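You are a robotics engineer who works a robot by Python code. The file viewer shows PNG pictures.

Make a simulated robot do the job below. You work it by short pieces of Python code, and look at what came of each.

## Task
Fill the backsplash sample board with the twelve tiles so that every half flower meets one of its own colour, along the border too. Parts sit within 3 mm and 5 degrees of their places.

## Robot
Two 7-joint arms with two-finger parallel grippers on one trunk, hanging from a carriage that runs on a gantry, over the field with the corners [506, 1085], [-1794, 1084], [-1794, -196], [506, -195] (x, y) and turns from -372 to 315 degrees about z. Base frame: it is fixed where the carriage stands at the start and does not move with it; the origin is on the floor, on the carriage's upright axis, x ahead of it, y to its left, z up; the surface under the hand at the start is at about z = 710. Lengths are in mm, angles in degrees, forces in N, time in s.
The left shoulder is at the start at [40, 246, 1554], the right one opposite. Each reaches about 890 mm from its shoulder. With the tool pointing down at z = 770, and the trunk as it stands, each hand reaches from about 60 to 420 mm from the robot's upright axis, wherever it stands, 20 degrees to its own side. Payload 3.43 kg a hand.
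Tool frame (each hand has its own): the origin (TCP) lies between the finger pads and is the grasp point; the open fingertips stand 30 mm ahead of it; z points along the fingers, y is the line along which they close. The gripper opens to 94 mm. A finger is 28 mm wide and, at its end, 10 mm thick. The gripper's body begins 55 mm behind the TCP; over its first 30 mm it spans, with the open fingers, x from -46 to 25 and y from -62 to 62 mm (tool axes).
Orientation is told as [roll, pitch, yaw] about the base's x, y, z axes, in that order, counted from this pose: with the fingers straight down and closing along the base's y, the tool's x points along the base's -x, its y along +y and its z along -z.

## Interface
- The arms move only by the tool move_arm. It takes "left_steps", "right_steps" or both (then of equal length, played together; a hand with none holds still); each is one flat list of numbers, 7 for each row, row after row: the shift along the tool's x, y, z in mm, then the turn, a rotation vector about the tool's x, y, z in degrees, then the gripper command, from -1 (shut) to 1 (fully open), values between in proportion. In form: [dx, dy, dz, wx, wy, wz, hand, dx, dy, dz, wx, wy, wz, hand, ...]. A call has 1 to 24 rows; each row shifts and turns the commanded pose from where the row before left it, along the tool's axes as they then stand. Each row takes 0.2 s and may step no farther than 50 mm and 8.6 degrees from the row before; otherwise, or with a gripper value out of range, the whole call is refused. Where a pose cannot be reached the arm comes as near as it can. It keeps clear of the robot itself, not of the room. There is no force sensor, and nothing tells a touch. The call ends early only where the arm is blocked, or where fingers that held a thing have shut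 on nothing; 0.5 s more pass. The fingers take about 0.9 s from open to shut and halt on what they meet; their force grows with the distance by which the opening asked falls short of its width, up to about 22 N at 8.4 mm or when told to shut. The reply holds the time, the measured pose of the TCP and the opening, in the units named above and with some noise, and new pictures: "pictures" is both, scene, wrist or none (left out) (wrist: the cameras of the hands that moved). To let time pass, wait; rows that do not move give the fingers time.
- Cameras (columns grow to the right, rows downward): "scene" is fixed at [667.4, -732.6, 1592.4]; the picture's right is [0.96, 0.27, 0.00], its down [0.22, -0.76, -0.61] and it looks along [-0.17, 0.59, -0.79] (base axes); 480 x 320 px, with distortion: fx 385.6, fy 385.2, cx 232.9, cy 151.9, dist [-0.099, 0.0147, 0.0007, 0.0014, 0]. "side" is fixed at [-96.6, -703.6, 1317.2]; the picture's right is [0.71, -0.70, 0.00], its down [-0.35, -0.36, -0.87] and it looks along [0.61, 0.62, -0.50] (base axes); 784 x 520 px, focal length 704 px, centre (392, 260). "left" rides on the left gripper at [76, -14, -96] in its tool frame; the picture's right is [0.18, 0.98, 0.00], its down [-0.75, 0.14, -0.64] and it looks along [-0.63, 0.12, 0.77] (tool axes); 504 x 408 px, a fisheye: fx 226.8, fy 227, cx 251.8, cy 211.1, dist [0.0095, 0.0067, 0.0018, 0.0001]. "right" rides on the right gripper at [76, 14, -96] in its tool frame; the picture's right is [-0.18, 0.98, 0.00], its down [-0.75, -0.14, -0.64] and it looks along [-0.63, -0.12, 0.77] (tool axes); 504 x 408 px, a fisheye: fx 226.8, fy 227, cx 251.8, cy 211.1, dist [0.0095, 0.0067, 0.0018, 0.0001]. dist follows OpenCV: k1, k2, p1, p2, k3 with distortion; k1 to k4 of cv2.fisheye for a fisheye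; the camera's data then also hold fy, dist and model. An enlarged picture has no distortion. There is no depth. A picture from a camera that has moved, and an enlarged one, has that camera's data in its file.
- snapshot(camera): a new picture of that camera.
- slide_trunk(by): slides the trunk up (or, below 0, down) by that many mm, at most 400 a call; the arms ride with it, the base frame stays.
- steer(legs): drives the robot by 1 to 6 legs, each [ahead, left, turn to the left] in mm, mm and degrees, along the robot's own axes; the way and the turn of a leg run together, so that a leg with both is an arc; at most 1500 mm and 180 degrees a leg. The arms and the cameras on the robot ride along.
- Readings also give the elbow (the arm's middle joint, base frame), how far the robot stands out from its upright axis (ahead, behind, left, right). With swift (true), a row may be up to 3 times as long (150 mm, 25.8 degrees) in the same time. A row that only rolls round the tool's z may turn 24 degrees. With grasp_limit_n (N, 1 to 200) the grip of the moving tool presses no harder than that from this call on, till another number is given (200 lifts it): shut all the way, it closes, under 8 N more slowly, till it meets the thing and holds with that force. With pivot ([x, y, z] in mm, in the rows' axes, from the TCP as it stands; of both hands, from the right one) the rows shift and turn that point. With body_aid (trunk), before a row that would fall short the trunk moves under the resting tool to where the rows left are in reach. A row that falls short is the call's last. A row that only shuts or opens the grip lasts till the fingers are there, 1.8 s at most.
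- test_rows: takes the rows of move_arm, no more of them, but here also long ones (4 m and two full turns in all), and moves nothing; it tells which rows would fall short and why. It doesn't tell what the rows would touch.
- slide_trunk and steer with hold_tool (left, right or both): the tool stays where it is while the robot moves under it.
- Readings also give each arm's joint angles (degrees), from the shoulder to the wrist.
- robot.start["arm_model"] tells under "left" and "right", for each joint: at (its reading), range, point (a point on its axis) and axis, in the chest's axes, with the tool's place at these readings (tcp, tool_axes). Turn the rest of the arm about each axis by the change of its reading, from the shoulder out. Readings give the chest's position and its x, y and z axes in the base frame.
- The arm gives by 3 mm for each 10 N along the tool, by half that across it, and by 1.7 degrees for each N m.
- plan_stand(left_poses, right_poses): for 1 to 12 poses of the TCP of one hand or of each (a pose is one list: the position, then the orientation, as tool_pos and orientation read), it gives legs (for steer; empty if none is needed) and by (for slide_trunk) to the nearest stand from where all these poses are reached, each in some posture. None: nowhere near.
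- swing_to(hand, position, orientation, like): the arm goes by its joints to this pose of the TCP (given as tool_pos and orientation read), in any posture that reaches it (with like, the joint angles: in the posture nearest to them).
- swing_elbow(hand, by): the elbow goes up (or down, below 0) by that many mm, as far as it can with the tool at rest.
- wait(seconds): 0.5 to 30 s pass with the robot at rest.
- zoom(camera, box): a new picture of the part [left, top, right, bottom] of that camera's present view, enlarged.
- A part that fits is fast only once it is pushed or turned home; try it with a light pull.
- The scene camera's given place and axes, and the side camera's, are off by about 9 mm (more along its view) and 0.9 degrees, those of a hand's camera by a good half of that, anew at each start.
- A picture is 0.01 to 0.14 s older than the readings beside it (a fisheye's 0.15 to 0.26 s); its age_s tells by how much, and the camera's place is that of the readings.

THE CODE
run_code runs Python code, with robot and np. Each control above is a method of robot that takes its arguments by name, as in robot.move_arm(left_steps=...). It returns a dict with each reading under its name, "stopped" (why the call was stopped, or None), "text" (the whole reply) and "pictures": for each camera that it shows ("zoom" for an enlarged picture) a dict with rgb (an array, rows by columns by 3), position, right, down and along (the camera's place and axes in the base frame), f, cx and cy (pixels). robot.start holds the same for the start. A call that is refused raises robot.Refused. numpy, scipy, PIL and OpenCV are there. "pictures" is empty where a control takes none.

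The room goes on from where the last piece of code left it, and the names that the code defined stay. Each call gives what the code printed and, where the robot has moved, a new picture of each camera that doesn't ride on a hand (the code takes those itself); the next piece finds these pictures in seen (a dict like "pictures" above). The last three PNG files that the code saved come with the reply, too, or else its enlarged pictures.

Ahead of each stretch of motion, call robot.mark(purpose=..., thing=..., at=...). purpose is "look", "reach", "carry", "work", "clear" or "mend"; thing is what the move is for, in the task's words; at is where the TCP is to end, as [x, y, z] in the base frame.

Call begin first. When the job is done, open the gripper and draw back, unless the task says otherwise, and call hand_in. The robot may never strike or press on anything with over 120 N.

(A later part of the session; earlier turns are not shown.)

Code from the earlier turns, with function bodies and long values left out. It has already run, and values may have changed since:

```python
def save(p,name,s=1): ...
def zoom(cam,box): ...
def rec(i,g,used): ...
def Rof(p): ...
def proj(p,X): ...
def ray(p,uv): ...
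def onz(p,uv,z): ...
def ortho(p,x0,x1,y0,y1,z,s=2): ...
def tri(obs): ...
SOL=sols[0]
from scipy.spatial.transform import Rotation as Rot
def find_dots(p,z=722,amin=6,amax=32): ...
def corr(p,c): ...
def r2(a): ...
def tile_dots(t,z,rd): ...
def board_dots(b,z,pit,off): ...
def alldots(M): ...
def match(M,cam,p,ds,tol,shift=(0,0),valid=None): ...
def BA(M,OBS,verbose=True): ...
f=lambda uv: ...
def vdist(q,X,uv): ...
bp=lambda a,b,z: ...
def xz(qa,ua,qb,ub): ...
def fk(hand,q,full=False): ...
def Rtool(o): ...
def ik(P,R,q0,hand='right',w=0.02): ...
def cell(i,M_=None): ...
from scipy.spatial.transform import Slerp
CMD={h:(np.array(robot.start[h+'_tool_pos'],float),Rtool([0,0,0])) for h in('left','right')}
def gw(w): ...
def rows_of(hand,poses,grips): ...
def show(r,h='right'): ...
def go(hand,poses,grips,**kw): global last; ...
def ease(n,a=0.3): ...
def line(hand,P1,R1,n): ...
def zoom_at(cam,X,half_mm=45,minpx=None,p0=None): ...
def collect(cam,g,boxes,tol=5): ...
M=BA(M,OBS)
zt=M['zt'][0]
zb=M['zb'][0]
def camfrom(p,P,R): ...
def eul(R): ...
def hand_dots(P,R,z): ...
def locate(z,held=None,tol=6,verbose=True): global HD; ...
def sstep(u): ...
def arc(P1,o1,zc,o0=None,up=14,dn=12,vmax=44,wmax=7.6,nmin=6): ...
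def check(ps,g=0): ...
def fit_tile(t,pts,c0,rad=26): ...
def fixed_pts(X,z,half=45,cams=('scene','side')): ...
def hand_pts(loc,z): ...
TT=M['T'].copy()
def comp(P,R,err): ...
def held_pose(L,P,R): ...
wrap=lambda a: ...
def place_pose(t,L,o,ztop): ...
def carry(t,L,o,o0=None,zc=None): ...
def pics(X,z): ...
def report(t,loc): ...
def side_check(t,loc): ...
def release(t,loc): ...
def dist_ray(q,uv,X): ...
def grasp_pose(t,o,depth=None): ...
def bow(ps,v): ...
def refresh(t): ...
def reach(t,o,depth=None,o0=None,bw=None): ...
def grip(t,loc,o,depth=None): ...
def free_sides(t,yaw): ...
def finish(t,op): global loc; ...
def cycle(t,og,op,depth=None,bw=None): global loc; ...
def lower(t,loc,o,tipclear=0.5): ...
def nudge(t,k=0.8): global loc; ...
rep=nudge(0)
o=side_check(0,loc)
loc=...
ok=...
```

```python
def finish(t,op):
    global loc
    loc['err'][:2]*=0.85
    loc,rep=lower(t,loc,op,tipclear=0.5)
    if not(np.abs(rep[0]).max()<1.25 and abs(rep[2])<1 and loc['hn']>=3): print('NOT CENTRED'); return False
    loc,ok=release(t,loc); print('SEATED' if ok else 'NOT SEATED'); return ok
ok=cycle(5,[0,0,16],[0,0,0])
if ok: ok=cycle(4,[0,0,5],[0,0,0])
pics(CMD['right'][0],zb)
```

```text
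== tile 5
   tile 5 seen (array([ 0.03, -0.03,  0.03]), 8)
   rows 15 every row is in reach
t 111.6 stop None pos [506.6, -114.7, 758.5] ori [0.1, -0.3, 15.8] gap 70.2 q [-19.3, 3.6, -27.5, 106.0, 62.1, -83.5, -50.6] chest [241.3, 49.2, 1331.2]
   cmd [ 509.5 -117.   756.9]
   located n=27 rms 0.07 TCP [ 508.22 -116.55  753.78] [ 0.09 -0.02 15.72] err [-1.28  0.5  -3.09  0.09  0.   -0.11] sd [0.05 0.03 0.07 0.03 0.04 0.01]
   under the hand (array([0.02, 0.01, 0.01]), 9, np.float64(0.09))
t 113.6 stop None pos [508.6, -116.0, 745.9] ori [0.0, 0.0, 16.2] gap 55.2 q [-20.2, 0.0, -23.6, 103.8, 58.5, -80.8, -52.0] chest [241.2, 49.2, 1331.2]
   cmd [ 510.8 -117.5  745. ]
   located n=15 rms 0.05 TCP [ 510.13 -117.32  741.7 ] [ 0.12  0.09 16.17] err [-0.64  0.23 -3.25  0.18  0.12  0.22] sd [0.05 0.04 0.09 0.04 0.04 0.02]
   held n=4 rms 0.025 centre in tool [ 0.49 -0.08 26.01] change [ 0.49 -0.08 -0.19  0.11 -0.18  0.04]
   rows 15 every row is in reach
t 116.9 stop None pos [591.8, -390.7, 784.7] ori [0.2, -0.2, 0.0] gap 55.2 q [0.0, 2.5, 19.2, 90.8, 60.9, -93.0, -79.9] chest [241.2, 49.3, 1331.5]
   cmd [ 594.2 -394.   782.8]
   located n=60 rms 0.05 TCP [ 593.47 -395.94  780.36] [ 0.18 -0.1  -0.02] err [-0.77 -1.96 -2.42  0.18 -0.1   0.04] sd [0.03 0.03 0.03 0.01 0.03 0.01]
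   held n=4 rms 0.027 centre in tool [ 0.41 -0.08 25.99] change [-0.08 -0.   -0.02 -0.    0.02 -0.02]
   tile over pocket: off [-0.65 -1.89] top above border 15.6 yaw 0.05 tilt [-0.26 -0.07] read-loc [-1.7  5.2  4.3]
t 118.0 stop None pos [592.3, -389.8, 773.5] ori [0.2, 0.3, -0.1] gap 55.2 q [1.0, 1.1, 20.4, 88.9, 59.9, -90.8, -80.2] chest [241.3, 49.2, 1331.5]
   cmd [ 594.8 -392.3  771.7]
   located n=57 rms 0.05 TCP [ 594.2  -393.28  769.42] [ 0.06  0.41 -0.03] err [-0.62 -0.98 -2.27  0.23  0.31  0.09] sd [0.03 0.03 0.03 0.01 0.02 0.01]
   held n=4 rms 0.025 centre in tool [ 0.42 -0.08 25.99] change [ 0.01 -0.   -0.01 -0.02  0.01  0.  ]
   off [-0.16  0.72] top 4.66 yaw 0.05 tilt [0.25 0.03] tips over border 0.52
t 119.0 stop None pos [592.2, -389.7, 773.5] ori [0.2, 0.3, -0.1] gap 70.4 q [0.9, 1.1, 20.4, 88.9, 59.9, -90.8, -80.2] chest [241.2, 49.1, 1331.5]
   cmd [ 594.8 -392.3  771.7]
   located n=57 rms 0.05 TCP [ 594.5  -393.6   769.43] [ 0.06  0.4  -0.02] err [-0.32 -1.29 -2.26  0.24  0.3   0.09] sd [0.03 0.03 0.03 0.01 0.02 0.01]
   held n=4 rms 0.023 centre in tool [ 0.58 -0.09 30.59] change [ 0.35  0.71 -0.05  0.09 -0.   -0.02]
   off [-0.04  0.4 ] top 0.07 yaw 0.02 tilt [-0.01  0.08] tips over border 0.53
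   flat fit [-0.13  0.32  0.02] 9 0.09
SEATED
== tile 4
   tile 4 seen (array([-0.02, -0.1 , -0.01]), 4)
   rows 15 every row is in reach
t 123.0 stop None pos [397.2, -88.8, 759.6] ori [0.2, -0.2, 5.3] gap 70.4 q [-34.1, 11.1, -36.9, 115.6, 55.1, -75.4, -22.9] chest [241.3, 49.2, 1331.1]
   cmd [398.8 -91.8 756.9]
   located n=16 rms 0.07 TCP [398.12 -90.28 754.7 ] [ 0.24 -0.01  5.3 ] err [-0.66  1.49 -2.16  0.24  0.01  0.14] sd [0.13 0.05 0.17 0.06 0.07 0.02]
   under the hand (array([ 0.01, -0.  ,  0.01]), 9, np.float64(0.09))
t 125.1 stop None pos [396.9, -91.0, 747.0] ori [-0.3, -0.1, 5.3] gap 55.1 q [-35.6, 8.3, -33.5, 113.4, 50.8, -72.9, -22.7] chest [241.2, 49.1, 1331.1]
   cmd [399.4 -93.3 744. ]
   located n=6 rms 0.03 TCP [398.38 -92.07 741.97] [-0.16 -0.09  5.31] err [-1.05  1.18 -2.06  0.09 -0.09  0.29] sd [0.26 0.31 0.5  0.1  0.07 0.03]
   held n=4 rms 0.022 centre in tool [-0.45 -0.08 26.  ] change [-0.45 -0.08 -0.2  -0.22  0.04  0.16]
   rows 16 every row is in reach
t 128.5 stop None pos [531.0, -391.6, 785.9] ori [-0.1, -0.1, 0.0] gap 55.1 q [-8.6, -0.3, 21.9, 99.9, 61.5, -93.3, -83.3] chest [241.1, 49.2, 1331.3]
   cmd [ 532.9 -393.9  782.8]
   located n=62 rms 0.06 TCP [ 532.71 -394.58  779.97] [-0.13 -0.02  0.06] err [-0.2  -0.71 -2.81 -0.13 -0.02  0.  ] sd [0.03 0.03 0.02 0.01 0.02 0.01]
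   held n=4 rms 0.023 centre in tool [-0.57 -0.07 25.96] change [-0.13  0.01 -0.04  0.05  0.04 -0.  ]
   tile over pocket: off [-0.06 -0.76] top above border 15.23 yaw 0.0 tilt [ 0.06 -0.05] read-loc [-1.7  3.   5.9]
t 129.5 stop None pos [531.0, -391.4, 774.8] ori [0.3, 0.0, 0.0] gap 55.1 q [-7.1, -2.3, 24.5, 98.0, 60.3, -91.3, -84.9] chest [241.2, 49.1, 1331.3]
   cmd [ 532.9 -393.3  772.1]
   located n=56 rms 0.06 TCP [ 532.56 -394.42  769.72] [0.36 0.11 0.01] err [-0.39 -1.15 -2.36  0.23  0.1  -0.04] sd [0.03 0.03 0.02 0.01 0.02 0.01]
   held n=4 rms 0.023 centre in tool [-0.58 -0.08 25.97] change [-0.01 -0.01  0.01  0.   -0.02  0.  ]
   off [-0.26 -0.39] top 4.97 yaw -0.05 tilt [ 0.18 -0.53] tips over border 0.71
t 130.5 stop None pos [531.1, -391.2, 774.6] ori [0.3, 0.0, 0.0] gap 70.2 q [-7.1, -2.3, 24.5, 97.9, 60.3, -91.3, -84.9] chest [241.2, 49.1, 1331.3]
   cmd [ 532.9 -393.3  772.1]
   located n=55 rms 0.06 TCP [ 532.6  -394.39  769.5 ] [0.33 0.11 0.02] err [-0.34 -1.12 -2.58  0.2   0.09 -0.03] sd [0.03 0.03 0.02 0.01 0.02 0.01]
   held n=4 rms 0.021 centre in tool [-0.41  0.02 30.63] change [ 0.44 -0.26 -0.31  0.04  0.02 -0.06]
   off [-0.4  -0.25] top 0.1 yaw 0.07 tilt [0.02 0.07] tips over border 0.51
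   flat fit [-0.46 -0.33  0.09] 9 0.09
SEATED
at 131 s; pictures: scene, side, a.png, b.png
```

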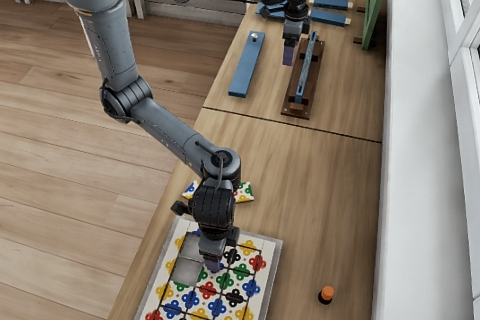

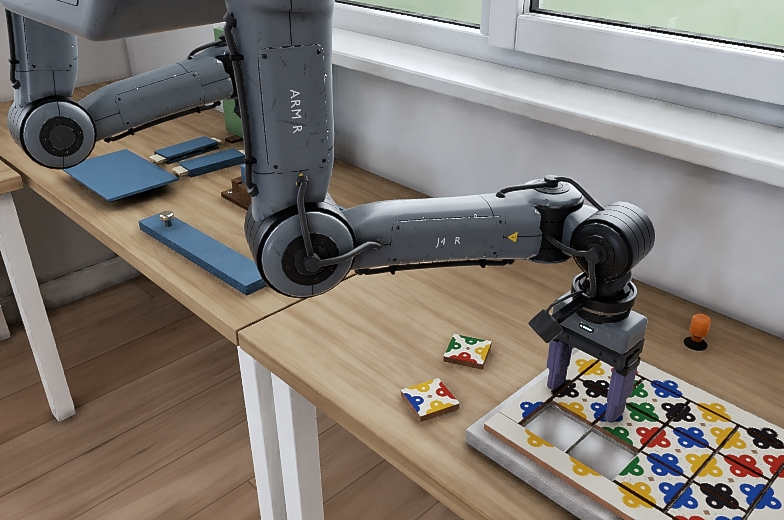

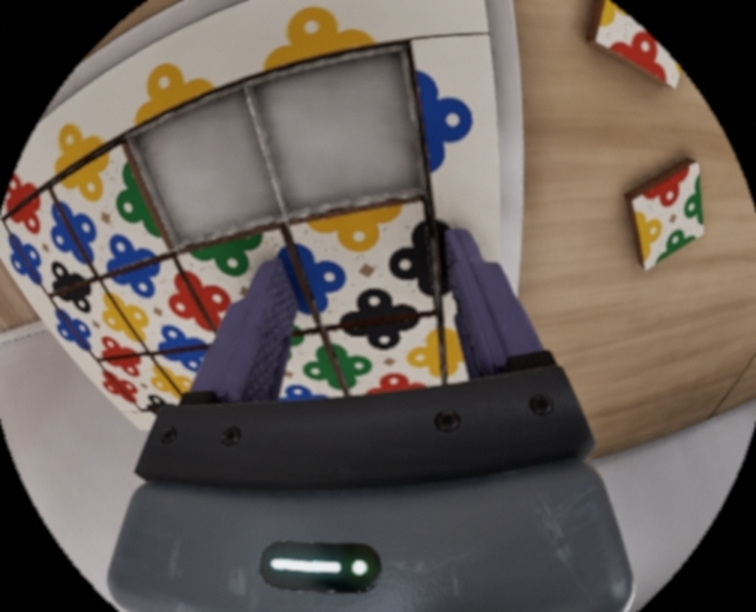

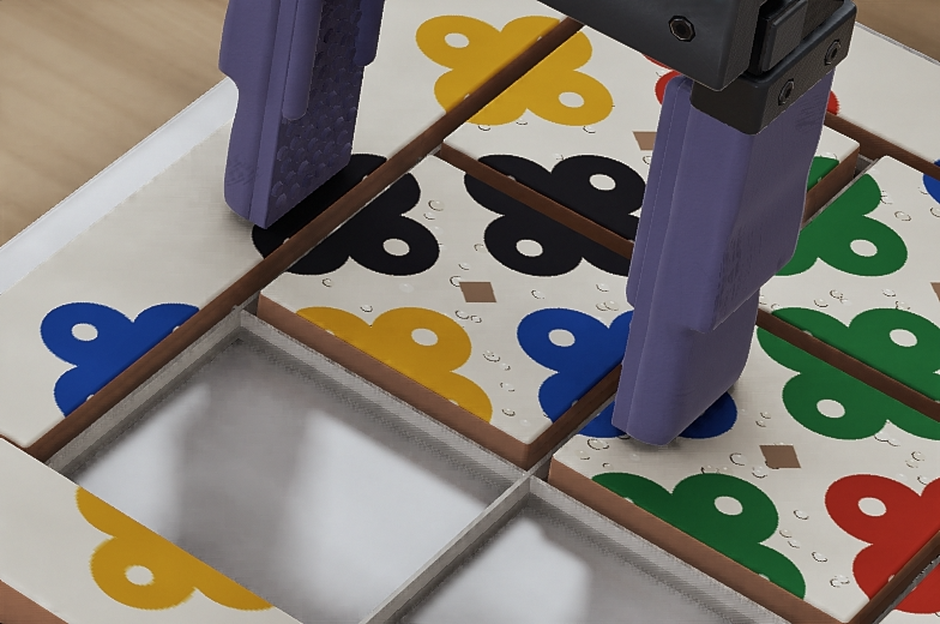

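```python
ok=cycle(9,[0,0,26],[0,0,-90])
if ok: ok=cycle(8,[0,0,-19],[0,0,-90])
pics(CMD['right'][0],zb)
```

```text
== tile 9
   tile 9 seen (array([ 0.02, -0.07,  0.1 ]), 7)
   rows 11 every row is in reach
t 132.9 stop None pos [533.9, -203.3, 758.2] ori [0.0, 0.3, 26.2] gap 70.2 q [-18.1, -1.4, -8.4, 105.0, 57.1, -85.2, -75.5] chest [241.2, 49.1, 1331.4]
   cmd [ 535.7 -205.8  756.9]
   located n=29 rms 0.06 TCP [ 534.95 -205.28  754.3 ] [ 0.03  0.3  26.22] err [-0.77  0.49 -2.56 -0.11  0.28 -0.16] sd [0.06 0.04 0.07 0.03 0.04 0.01]
   under the hand (array([-0.01,  0.  , -0.01]), 9, np.float64(0.09))
t 134.9 stop None pos [533.2, -204.0, 747.2] ori [-0.2, -0.3, 26.7] gap 55.2 q [-18.2, -5.5, -4.4, 103.3, 53.7, -81.7, -77.6] chest [241.2, 49.1, 1331.4]
   cmd [ 536.5 -206.3  744.4]
   located n=16 rms 0.05 TCP [ 535.55 -205.47  742.77] [-0.18 -0.21 26.74] err [-0.95  0.79 -1.66 -0.18  0.    0.21] sd [0.07 0.05 0.15 0.05 0.04 0.02]
   held n=4 rms 0.020 centre in tool [-0.19 -0.08 27.12] change [-0.19 -0.08  0.92 -0.17  0.08  0.36]
   rows 23 every row is in reach
t 139.6 stop None pos [471.0, -451.0, 785.6] ori [-0.1, 0.0, -89.9] gap 55.2 q [-8.4, -0.9, 35.4, 99.1, 66.1, -94.3, -11.4] chest [241.2, 49.1, 1331.7]
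   cmd [ 472.9 -454.1  783.9]
   located n=56 rms 0.09 TCP [ 471.22 -455.2   781.4 ] [  0.06   0.07 -89.84] err [-1.72 -1.15 -2.49  0.07 -0.06 -0.09] sd [0.04 0.04 0.06 0.03 0.03 0.01]
   held n=4 rms 0.027 centre in tool [-0.23 -0.09 27.14] change [-0.04 -0.01  0.02 -0.1  -0.06 -0.03]
   tile over pocket: off [-1.7  -1.16] top above border 15.49 yaw -0.06 tilt [-0.32 -0.09] read-loc [-0.2  4.2  4.2]
t 140.7 stop None pos [472.2, -450.2, 775.1] ori [-0.1, 0.0, -89.8] gap 55.2 q [-5.9, -3.2, 38.3, 97.0, 64.9, -91.1, -13.5] chest [241.2, 49.1, 1331.7]
   cmd [ 474.4 -453.   771.8]
   located n=50 rms 0.05 TCP [ 472.96 -454.58  769.68] [ -0.2    0.   -89.75] err [-1.45 -1.55 -2.09  0.07  0.14 -0.07] sd [0.03 0.04 0.07 0.02 0.03 0.01]
   held n=4 rms 0.027 centre in tool [-0.24 -0.09 27.14] change [-0.01 -0.    0.    0.01 -0.02 -0.  ]
   off [-0.08 -0.58] top 3.77 yaw 0.03 tilt [-0.05 -0.01] tips over border 0.79
t 141.7 stop None pos [472.2, -450.1, 775.0] ori [-0.1, 0.0, -89.8] gap 70.1 q [-5.9, -3.2, 38.3, 97.0, 64.9, -91.1, -13.5] chest [241.2, 49.1, 1331.7]
   cmd [ 474.4 -453.   771.8]
   located n=46 rms 0.05 TCP [ 472.81 -454.84  769.64] [ -0.19   0.01 -89.76] err [-1.59 -1.81 -2.13  0.07  0.13 -0.08] sd [0.04 0.04 0.07 0.02 0.03 0.01]
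   held n=4 rms 0.024 centre in tool [ 0.02 -0.34 30.81] change [-0.31 -0.35 -0.1   0.05 -0.17 -0.02]
   off [-0.49 -0.57] top 0.06 yaw 0.01 tilt [0.04 0.17] tips over border 0.76
   flat fit [-0.56 -0.49  0.01] 9 0.09
SEATED
== tile 8
   tile 8 seen (array([-0.06, -0.08,  0.  ]), 4)
   rows 16 right hand would fall short: row 12, 13, 14 (row 12: the arm would meet the robot's body; short by 8.0 mm and 1.0 degrees; another posture of the arm reaches the last pose; with body_aid the robot looks for a place from which the rows are in reach)
at 142 s; pictures: scene, side, a.png, b.png
```

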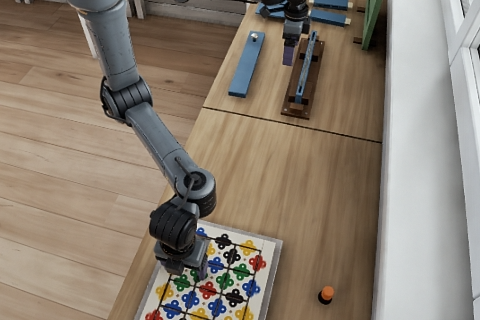

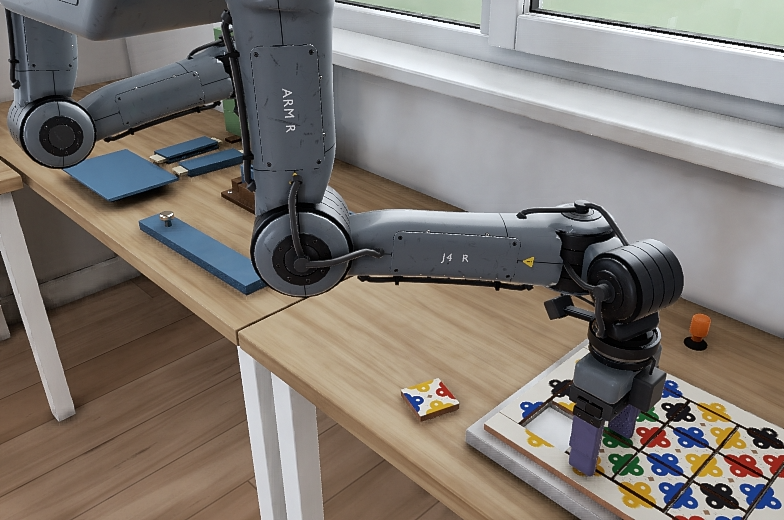

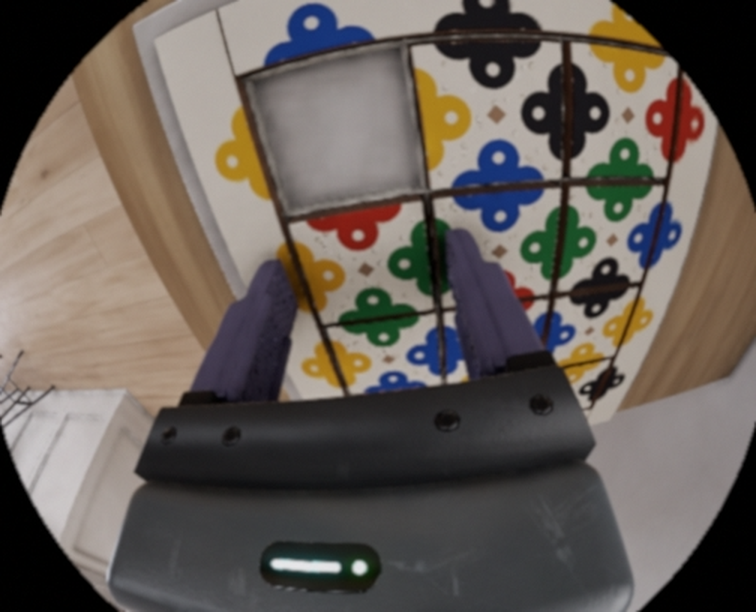

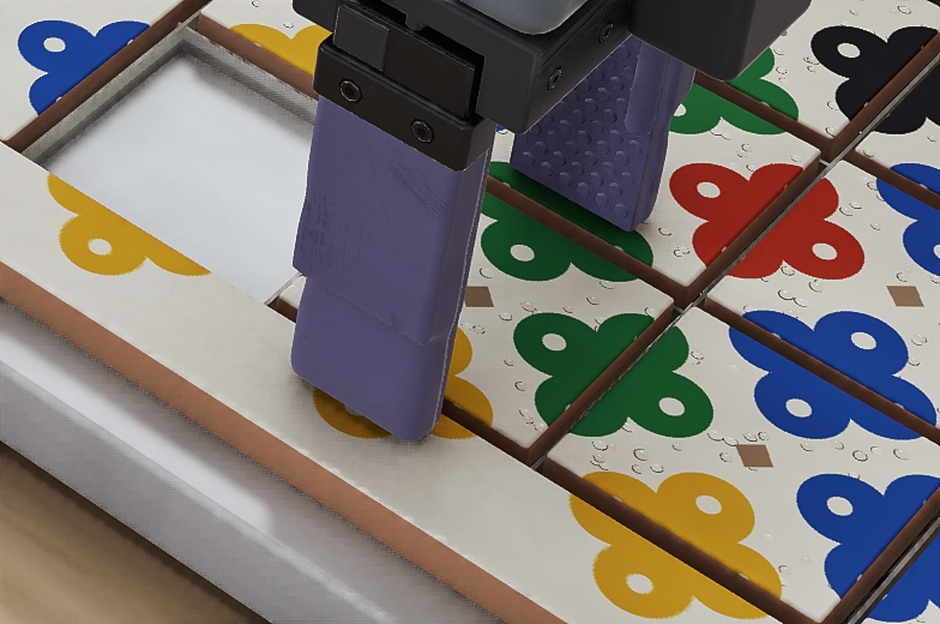

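```python
def trial(og,op,zr,zc,depth=None):
    P,R=CMD['right']; o0=eul(R); Pg,o1=grasp_pose(8,og,depth); Pp=np.r_[cell(0),zb+31]; op=np.array(op,float)
    ps=[(np.r_[P[:2],zr],R)]
    for s in(.25,.5,.75,1): ps.append((np.r_[P[:2]+(Pg-P)[:2]*s,zr],Rtool(o0+(o1-o0)*s)))
    ps+=[(Pg+[0,0,15],Rtool(o1)),(Pg,Rtool(o1)),(np.r_[Pg[:2],zc],Rtool(o1))]
    for s in(.25,.5,.75,1): ps.append((np.r_[Pg[:2]+(Pp-Pg)[:2]*s,zc],Rtool(o1+(op-o1)*s)))
    ps.append((Pp,Rtool(op))); print(og,op,round(zr),round(zc)); check(ps)
trial([0,0,-19],[0,0,-90],zb+48,zb+52)
trial([0,0,-109],[0,0,-180],zb+60,zb+65)
trial([0,0,71],[0,0,0],zb+60,zb+65)
trial([0,6,-19],[0,6,-90],zb+55,zb+60,5.8)
```

```text
[0, 0, -19] [  0.   0. -90.] 787 791
   rows 13 right hand would fall short: row 5, 6, 7 (row 5: the arm would meet the robot's body; short by 36.0 mm and 12.0 degrees; another posture of the arm reaches the last pose; with body_aid the robot looks for a place from which the rows are in reach)
[0, 0, -109] [   0.    0. -180.] 799 804
   rows 13 right hand would fall short: row 6, 7, 8 (row 6: the arm would meet the robot's body; short by 31.0 mm and 0.0 degrees; another posture of the arm reaches the last pose; with body_aid the robot looks for a place from which the rows are in reach)
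[0, 0, 71] [0. 0. 0.] 799 804
   rows 13 right hand would fall short: row 6, 7, 8 (row 6: the arm would meet the robot's body; short by 30.0 mm and 0.0 degrees; another posture of the arm reaches the last pose; with body_aid the robot looks for a place from which the rows are in reach)
[0, 6, -19] [  0.   6. -90.] 794 799
   rows 13 every row is in reach
at 142 s; pictures: scene, side
```

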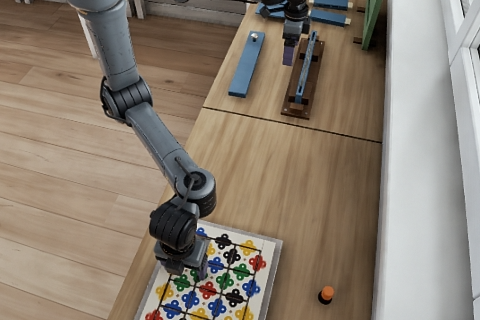

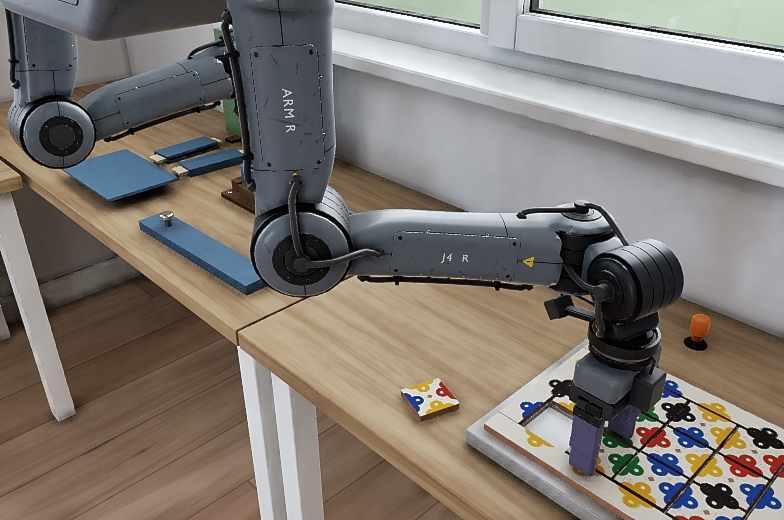

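```python
t=8; og=[0,6,-19]; op=[0,6,-90]; dep=5.3
Pg,o1=grasp_pose(t,og,dep)
ps=arc(Pg+[0,0,15],o1,zb+55,up=14); ps+=[ps[-1]]*2
print(np.array([p for p,_ in ps]).round(0).T)
keep=CMD['right']; CMD['right']=(Pg,Rtool(o1)); pc=arc(np.r_[cell(0),zb+44],op,zb+62,up=20); CMD['right']=keep
print(np.array([p for p,_ in pc]).round(0).T)
assert all(p[2]-36>zb+8 for p,_ in pc if p[1]<-270 and p[1]>-380)
assert all(p[2]-33>zb+10 for p,_ in ps if -440<p[1]<-265)
if check(ps):
    robot.mark(purpose='reach',thing='tile',at=[float(v) for v in Pg])
    r=go('right',ps,gw(70)); loc=locate(zt+5); ft=fit_tile(t,hand_pts(loc,zt),TT[t]); print(ft)
    if ft and ft[1]>=4 and np.abs(ft[0]-TT[t]).max()<1 and np.abs(loc['err']).max()<4:
        loc=grip(t,loc,og,dep)
        if loc['ok']:
            l=carry(t,loc['L'],op,zc=zb+62)
            if l:
                loc=l
                if loc['hn']>=3 and np.abs(loc['hx']).max()<1.5: ok=finish(t,op)
pics(CMD['right'][0],zb)
```

```text
[[ 474.  472.  467.  461.  456.  451.  446.  440.  435.  430.  425.  424.  424.  424.  424.]
 [-453. -443. -420. -398. -375. -353. -330. -308. -285. -263. -242. -238. -238. -238. -238.]
 [ 779.  792.  794.  794.  794.  794.  794.  794.  794.  793.  783.  764.  757.  757.  757.]]
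[[ 424.  424.  426.  431.  436.  440.  445.  450.  455.  460.  465.  470.  473.  473.]
 [-238. -239. -244. -260. -276. -291. -307. -322. -338. -353. -369. -385. -394. -394.]
 [ 749.  767.  789.  799.  801.  801.  801.  801.  801.  801.  801.  800.  790.  783.]]
   rows 15 every row is in reach
t 144.8 stop None pos [421.0, -236.9, 760.2] ori [-0.1, 6.0, -18.7] gap 70.1 q [-33.7, -7.1, 3.0, 115.4, 45.9, -85.9, -33.1] chest [241.2, 49.1, 1331.4]
   cmd [ 423.8 -238.4  756.7]
   located n=13 rms 0.08 TCP [ 422.98 -238.85  753.98] [ -0.01   6.19 -18.68] err [-0.85 -0.4  -2.68  0.05  0.18  0.08] sd [0.1  0.06 0.15 0.03 0.13 0.02]
(array([ 422.36123859, -237.9296372 ,  -18.78542251]), 8, np.float64(0.08880449562431948))
t 146.9 stop None pos [422.7, -235.4, 748.1] ori [0.0, 6.0, -18.7] gap 55.3 q [-32.5, -9.9, 5.2, 112.9, 44.4, -83.7, -34.7] chest [241.2, 49.1, 1331.4]
   cmd [ 424.7 -238.   744.4]
   located n=2 rms 0.00 TCP [ 424.09 -237.71  741.91] [  0.18   5.88 -18.72] err [-0.6   0.33 -2.44  0.18  0.    0.1 ] sd [0.96 2.12 1.55 0.18 0.4  0.13]
   held n=4 rms 0.023 centre in tool [-1.36 -0.09 26.2 ] change [-0.2  -0.09  0.18  0.1  -0.37  0.2 ]
   rows 16 every row is in reach
t 151.0 stop None pos [471.1, -393.0, 785.8] ori [-0.3, 6.0, -89.8] gap 55.3 q [-12.9, -2.9, 29.5, 103.7, 64.4, -99.8, -4.0] chest [241.2, 49.1, 1331.5]
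   cmd [ 473.1 -395.2  783. ]
   located n=41 rms 0.06 TCP [ 471.46 -397.07  780.91] [ -0.3    6.07 -89.81] err [-1.6  -1.84 -2.06  0.07  0.29  0.13] sd [0.05 0.06 0.1  0.04 0.04 0.02]
   held n=4 rms 0.029 centre in tool [-1.39 -0.1  26.23] change [-0.03 -0.    0.04  0.01 -0.08 -0.02]
   tile over pocket: off [-1.74 -1.83] top above border 15.9 yaw 0.14 tilt [0.42 0.38] read-loc [-0.4  4.1  4.9]
t 152.0 stop None pos [471.6, -392.0, 775.2] ori [0.2, 6.1, -90.1] gap 55.3 q [-10.7, -5.3, 32.2, 102.0, 64.3, -97.3, -6.6] chest [241.2, 49.1, 1331.5]
   cmd [ 474.4 -393.6  772.6]
   located n=37 rms 0.05 TCP [ 472.78 -396.68  771.12] [  0.2    6.24 -90.27] err [-1.64 -3.04 -1.51  0.31  0.09 -0.24] sd [0.05 0.06 0.11 0.04 0.04 0.02]
   held n=4 rms 0.027 centre in tool [-1.44 -0.11 26.3 ] change [-0.04 -0.01  0.06  0.02 -0.09  0.  ]
   off [-0.19 -1.4 ] top 6.05 yaw -0.37 tilt [-0.05  0.31] tips over border 0.89
NOT CENTRED
at 152 s; pictures: scene, side, a.png, b.png
```

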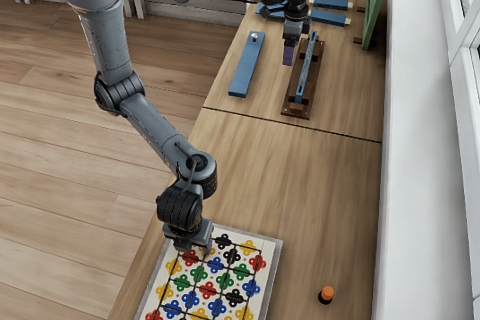

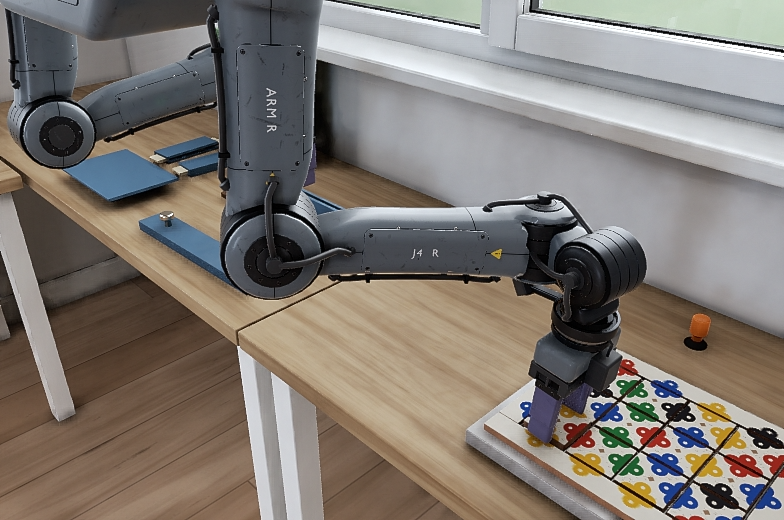

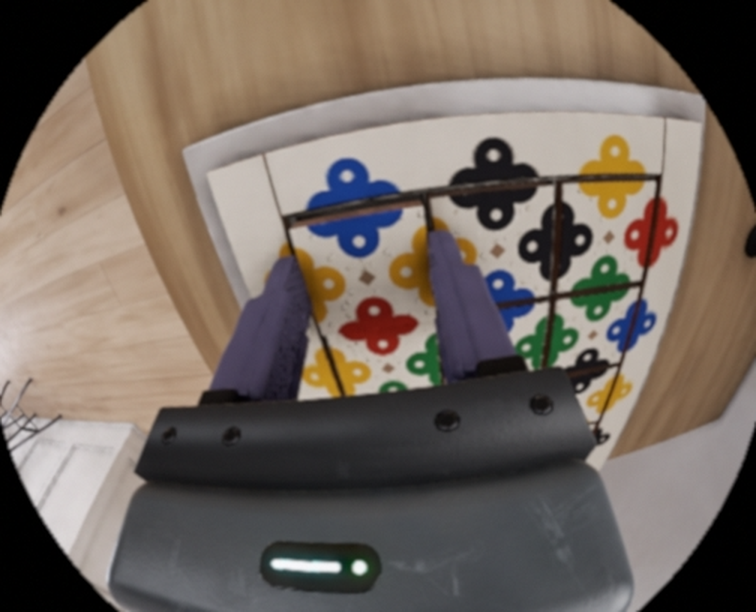

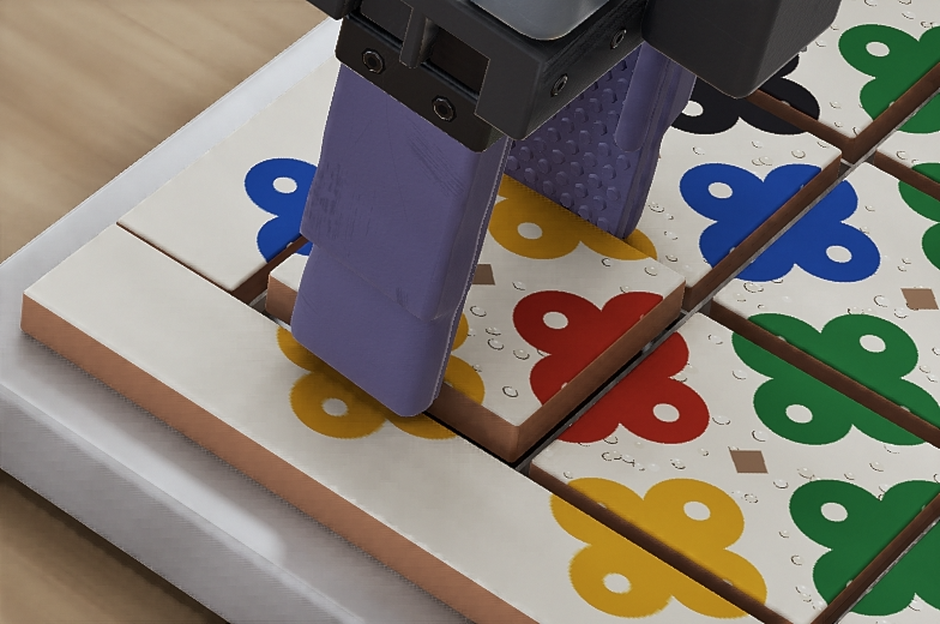

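```python
P,R=CMD['right']; r=go('right',[(P+[0.1,1.1,0],R)]*3,-1); loc=locate(zb+3,held=(8,loc['L'])); rep=report(8,loc); side_check(8,loc)
if np.abs(rep[0]).max()<1.25:
    loc,ok=release(8,loc); print(ok)
pics(CMD['right'][0],zb)
```

```text
t 152.7 stop None pos [472.6, -391.1, 775.3] ori [0.2, 6.1, -90.1] gap 55.3 q [-10.8, -5.4, 32.1, 102.1, 64.3, -97.2, -6.6] chest [241.2, 49.1, 1331.5]
   cmd [ 474.5 -392.5  772.6]
   located n=38 rms 0.05 TCP [ 472.51 -395.63  770.57] [  0.18   6.22 -90.24] err [-2.01 -3.09 -2.06  0.29  0.11 -0.2 ] sd [0.04 0.06 0.11 0.04 0.04 0.02]
   held n=4 rms 0.028 centre in tool [-1.42 -0.1  26.27] change [ 0.02  0.   -0.03 -0.01  0.01 -0.  ]
   off [-0.46 -0.35] top 5.54 yaw -0.33 tilt [-0.04  0.31] tips over border 0.36
    side off [-0.39 -0.21] n 2
t 153.7 stop None pos [472.6, -391.1, 775.2] ori [0.2, 6.1, -90.1] gap 70.2 q [-10.8, -5.4, 32.1, 102.1, 64.3, -97.2, -6.6] chest [241.2, 49.1, 1331.5]
   cmd [ 474.5 -392.5  772.6]
   located n=34 rms 0.05 TCP [ 472.65 -395.61  770.6 ] [  0.2    6.24 -90.24] err [-1.87 -3.06 -2.04  0.32  0.09 -0.21] sd [0.05 0.06 0.11 0.04 0.05 0.02]
   held n=4 rms 0.025 centre in tool [-1.95  0.03 31.81] change [-0.28 -0.31 -0.    0.15 -0.22 -0.28]
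   off [-0.16 -0.24] top -0.01 yaw 0.29 tilt [0.09 0.2 ] tips over border 0.36
   flat fit [-0.22 -0.12  0.31] 9 0.09
True
at 154 s; pictures: scene, side, a.png, b.png
```

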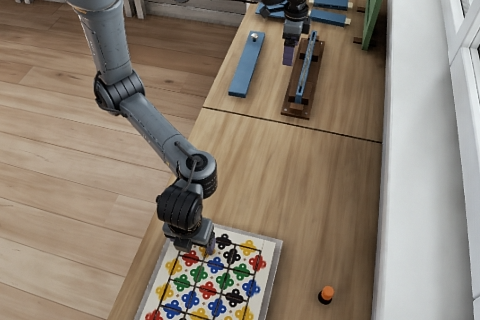

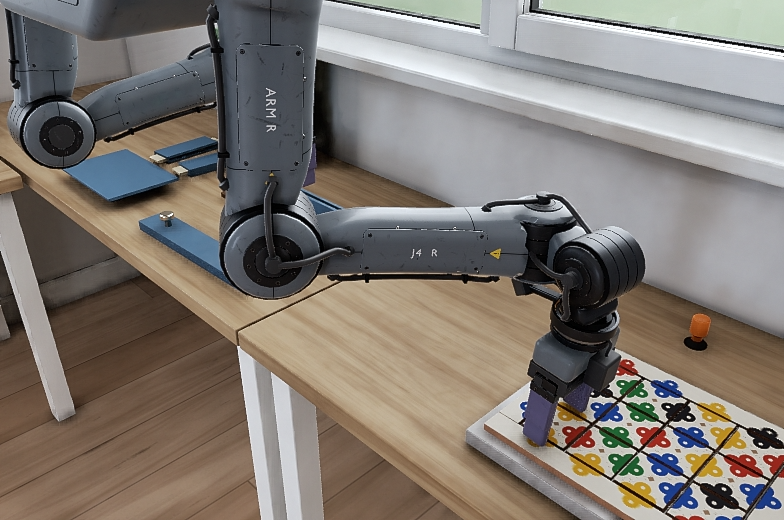

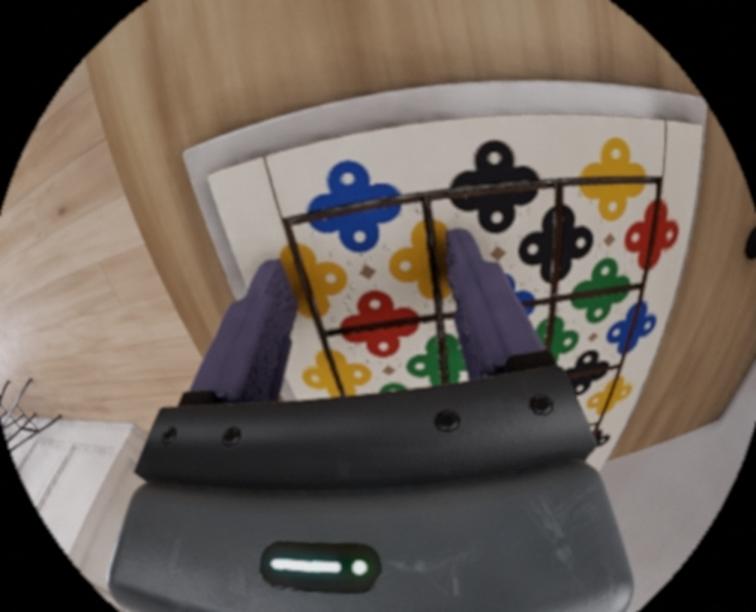

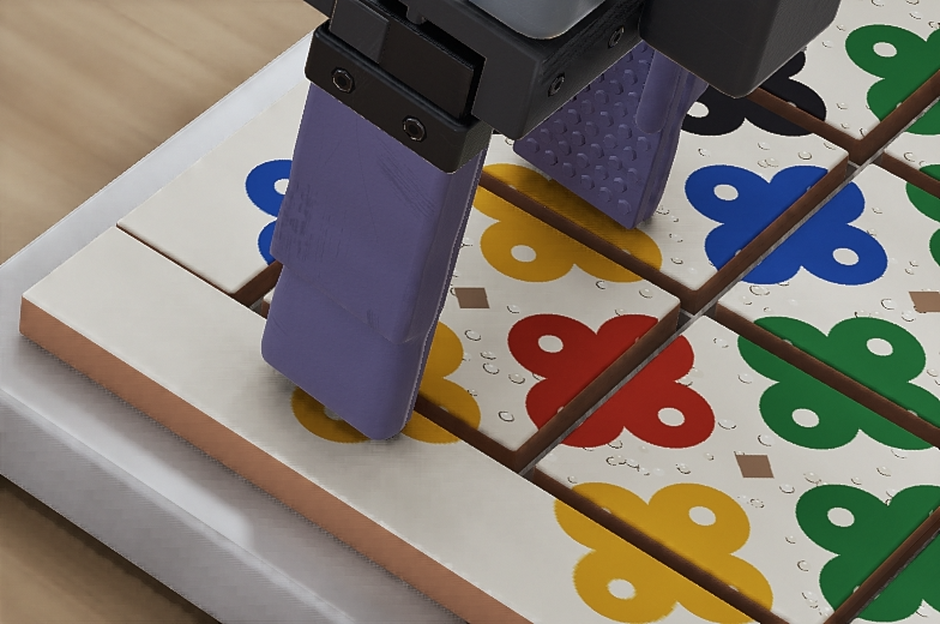

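```python
P,R=CMD['right']; P1=np.array([600,-255,900.]); n=9; sl=Slerp([0,1],Rot.from_matrix([R,Rtool([0,0,-90])])); C=P+[0,0,80]
ps=[((1-s)**2*P+2*s*(1-s)*C+s*s*P1,sl(min(s,1)).as_matrix()) for s in ease(n)]
if check(ps):
    robot.mark(purpose='clear',thing='sample board',at=[600,-255,900])
    r=go('right',ps,[gw(70)]*2+[1]*(n-2))
zs=[('side',zoom('side',b)) for b in[(500,340,680,460),(604,340,784,460),(520,400,700,520),(604,400,784,520)]]+[('scene',zoom('scene',(x,y,x+90,y+60))) for x in(135,195) for y in(220,260)]
pts={'side':[],'scene':[]}
for cam,p in zs:
    q=corr(p,M[cam]); pts[cam]+=[(onz(q,[d[:2]],zb)[0],d[2]) for d in find_dots(q,zb)]
for i,(t,k,s) in enumerate(SOL):
    c0=np.r_[cell(i),90*k+M['B'][2]]; out=[]
    for cam in pts:
        ft=fit_tile(t,pts[cam],c0); out.append(None if ft is None else ((ft[0]-c0).round(1).tolist(),ft[1],round(float(ft[2]),2)))
    print(divmod(i,3),s,out)
p=zoom('side',(470,320,784,520)); save(p,'a.png',1.4)
p2=zoom('scene',(120,205,295,320))
save(np.hstack([ortho(corr(p,M['side']),395,675,-655,-315,zb,2.2),ortho(corr(p2,M['scene']),395,675,-655,-315,zb,2.2)]),'b.png')
```

```text
rows 9 every row is in reach
t 156.0 stop None pos [597.9, -254.2, 903.8] ori [-0.3, -0.1, -90.0] gap 94.2 q [-6.3, 22.3, -14.4, 118.3, 51.9, -115.3, 58.6] chest [240.5, 49.2, 1331.6]
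   cmd [ 600. -255.  900.]
(0, 0) BYRY [([-0.3, -0.1, 0.3], 8, 0.02), ([-0.3, -0.1, 0.3], 6, 0.02)]
(0, 1) KKBY [([-0.5, -0.4, 0.1], 6, 0.02), ([-0.5, -0.4, 0.1], 7, 0.03)]
(0, 2) YRGK [([-0.2, 0.3, 0.1], 6, 0.02), ([-0.2, 0.3, 0.0], 5, 0.03)]
(1, 0) RGGY [([-0.6, -0.5, 0.0], 9, 0.02), ([-0.6, -0.5, 0.0], 8, 0.03)]
(1, 1) BGRG [([-0.2, -0.4, -0.0], 16, 0.02), ([-0.2, -0.4, -0.1], 12, 0.03)]
(1, 2) GBKG [([0.2, -0.2, -0.0], 12, 0.02), ([0.2, -0.2, -0.0], 5, 0.02)]
(2, 0) GBBY [([0.5, 0.5, -0.1], 8, 0.02), ([0.5, 0.5, -0.1], 4, 0.02)]
(2, 1) RBYB [([0.3, 0.0, -0.2], 11, 0.02), ([0.3, 0.0, -0.2], 7, 0.03)]
(2, 2) KYYB [([0.6, -0.6, -0.1], 9, 0.02), ([0.5, -0.6, -0.1], 4, 0.02)]
(3, 0) BKBR [([-0.3, -0.5, -0.2], 3, 0.02), None]
(3, 1) YRBK [([-0.4, 0.4, -0.3], 4, 0.02), None]
(3, 2) YKRR [([-0.5, -0.3, -0.0], 6, 0.02), None]
at 156 s; pictures: scene, side, a.png, b.png
```

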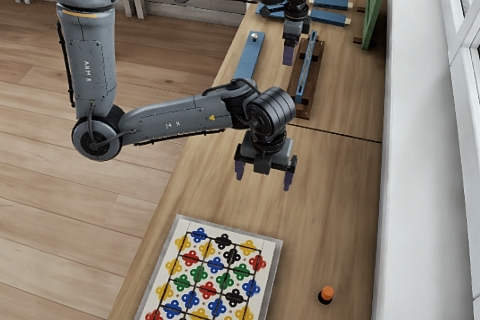

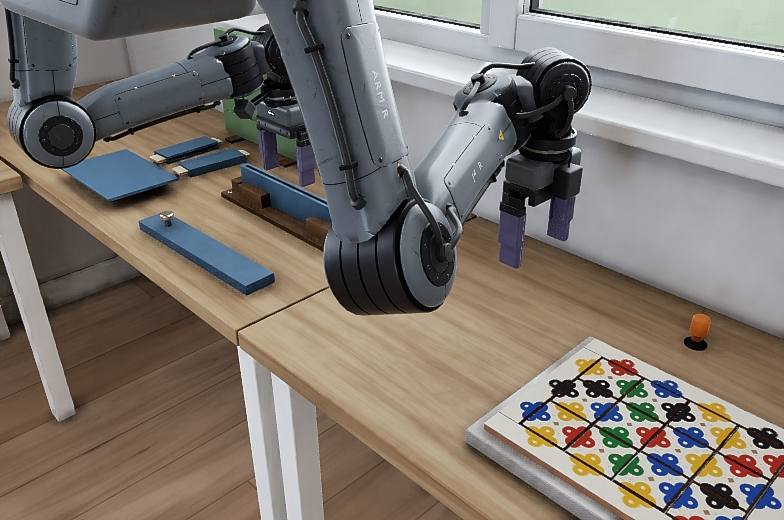

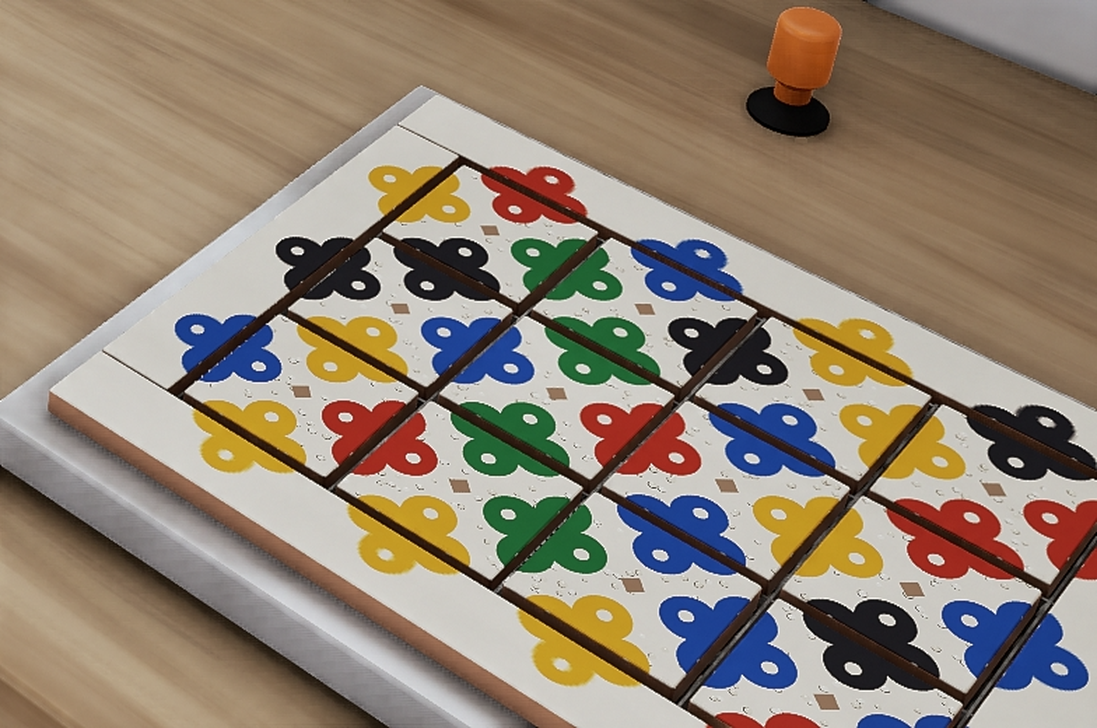

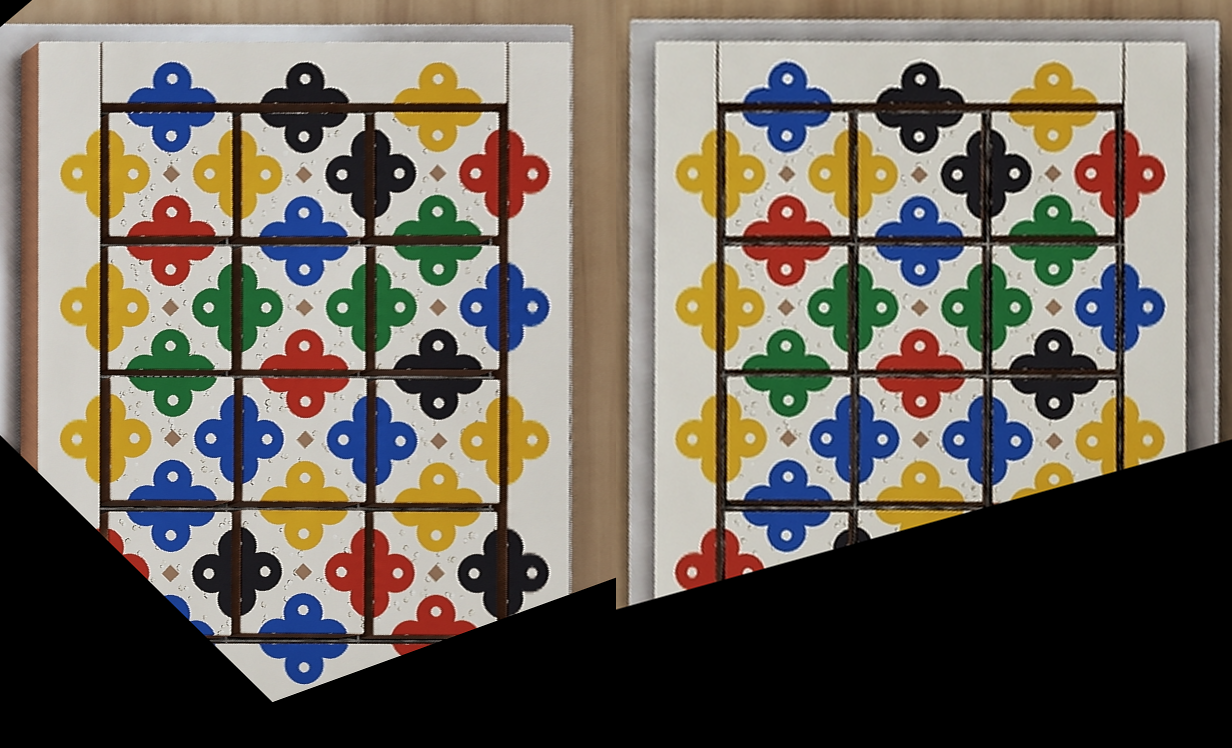

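Request:
hand_in()

```text
Handed in.
```

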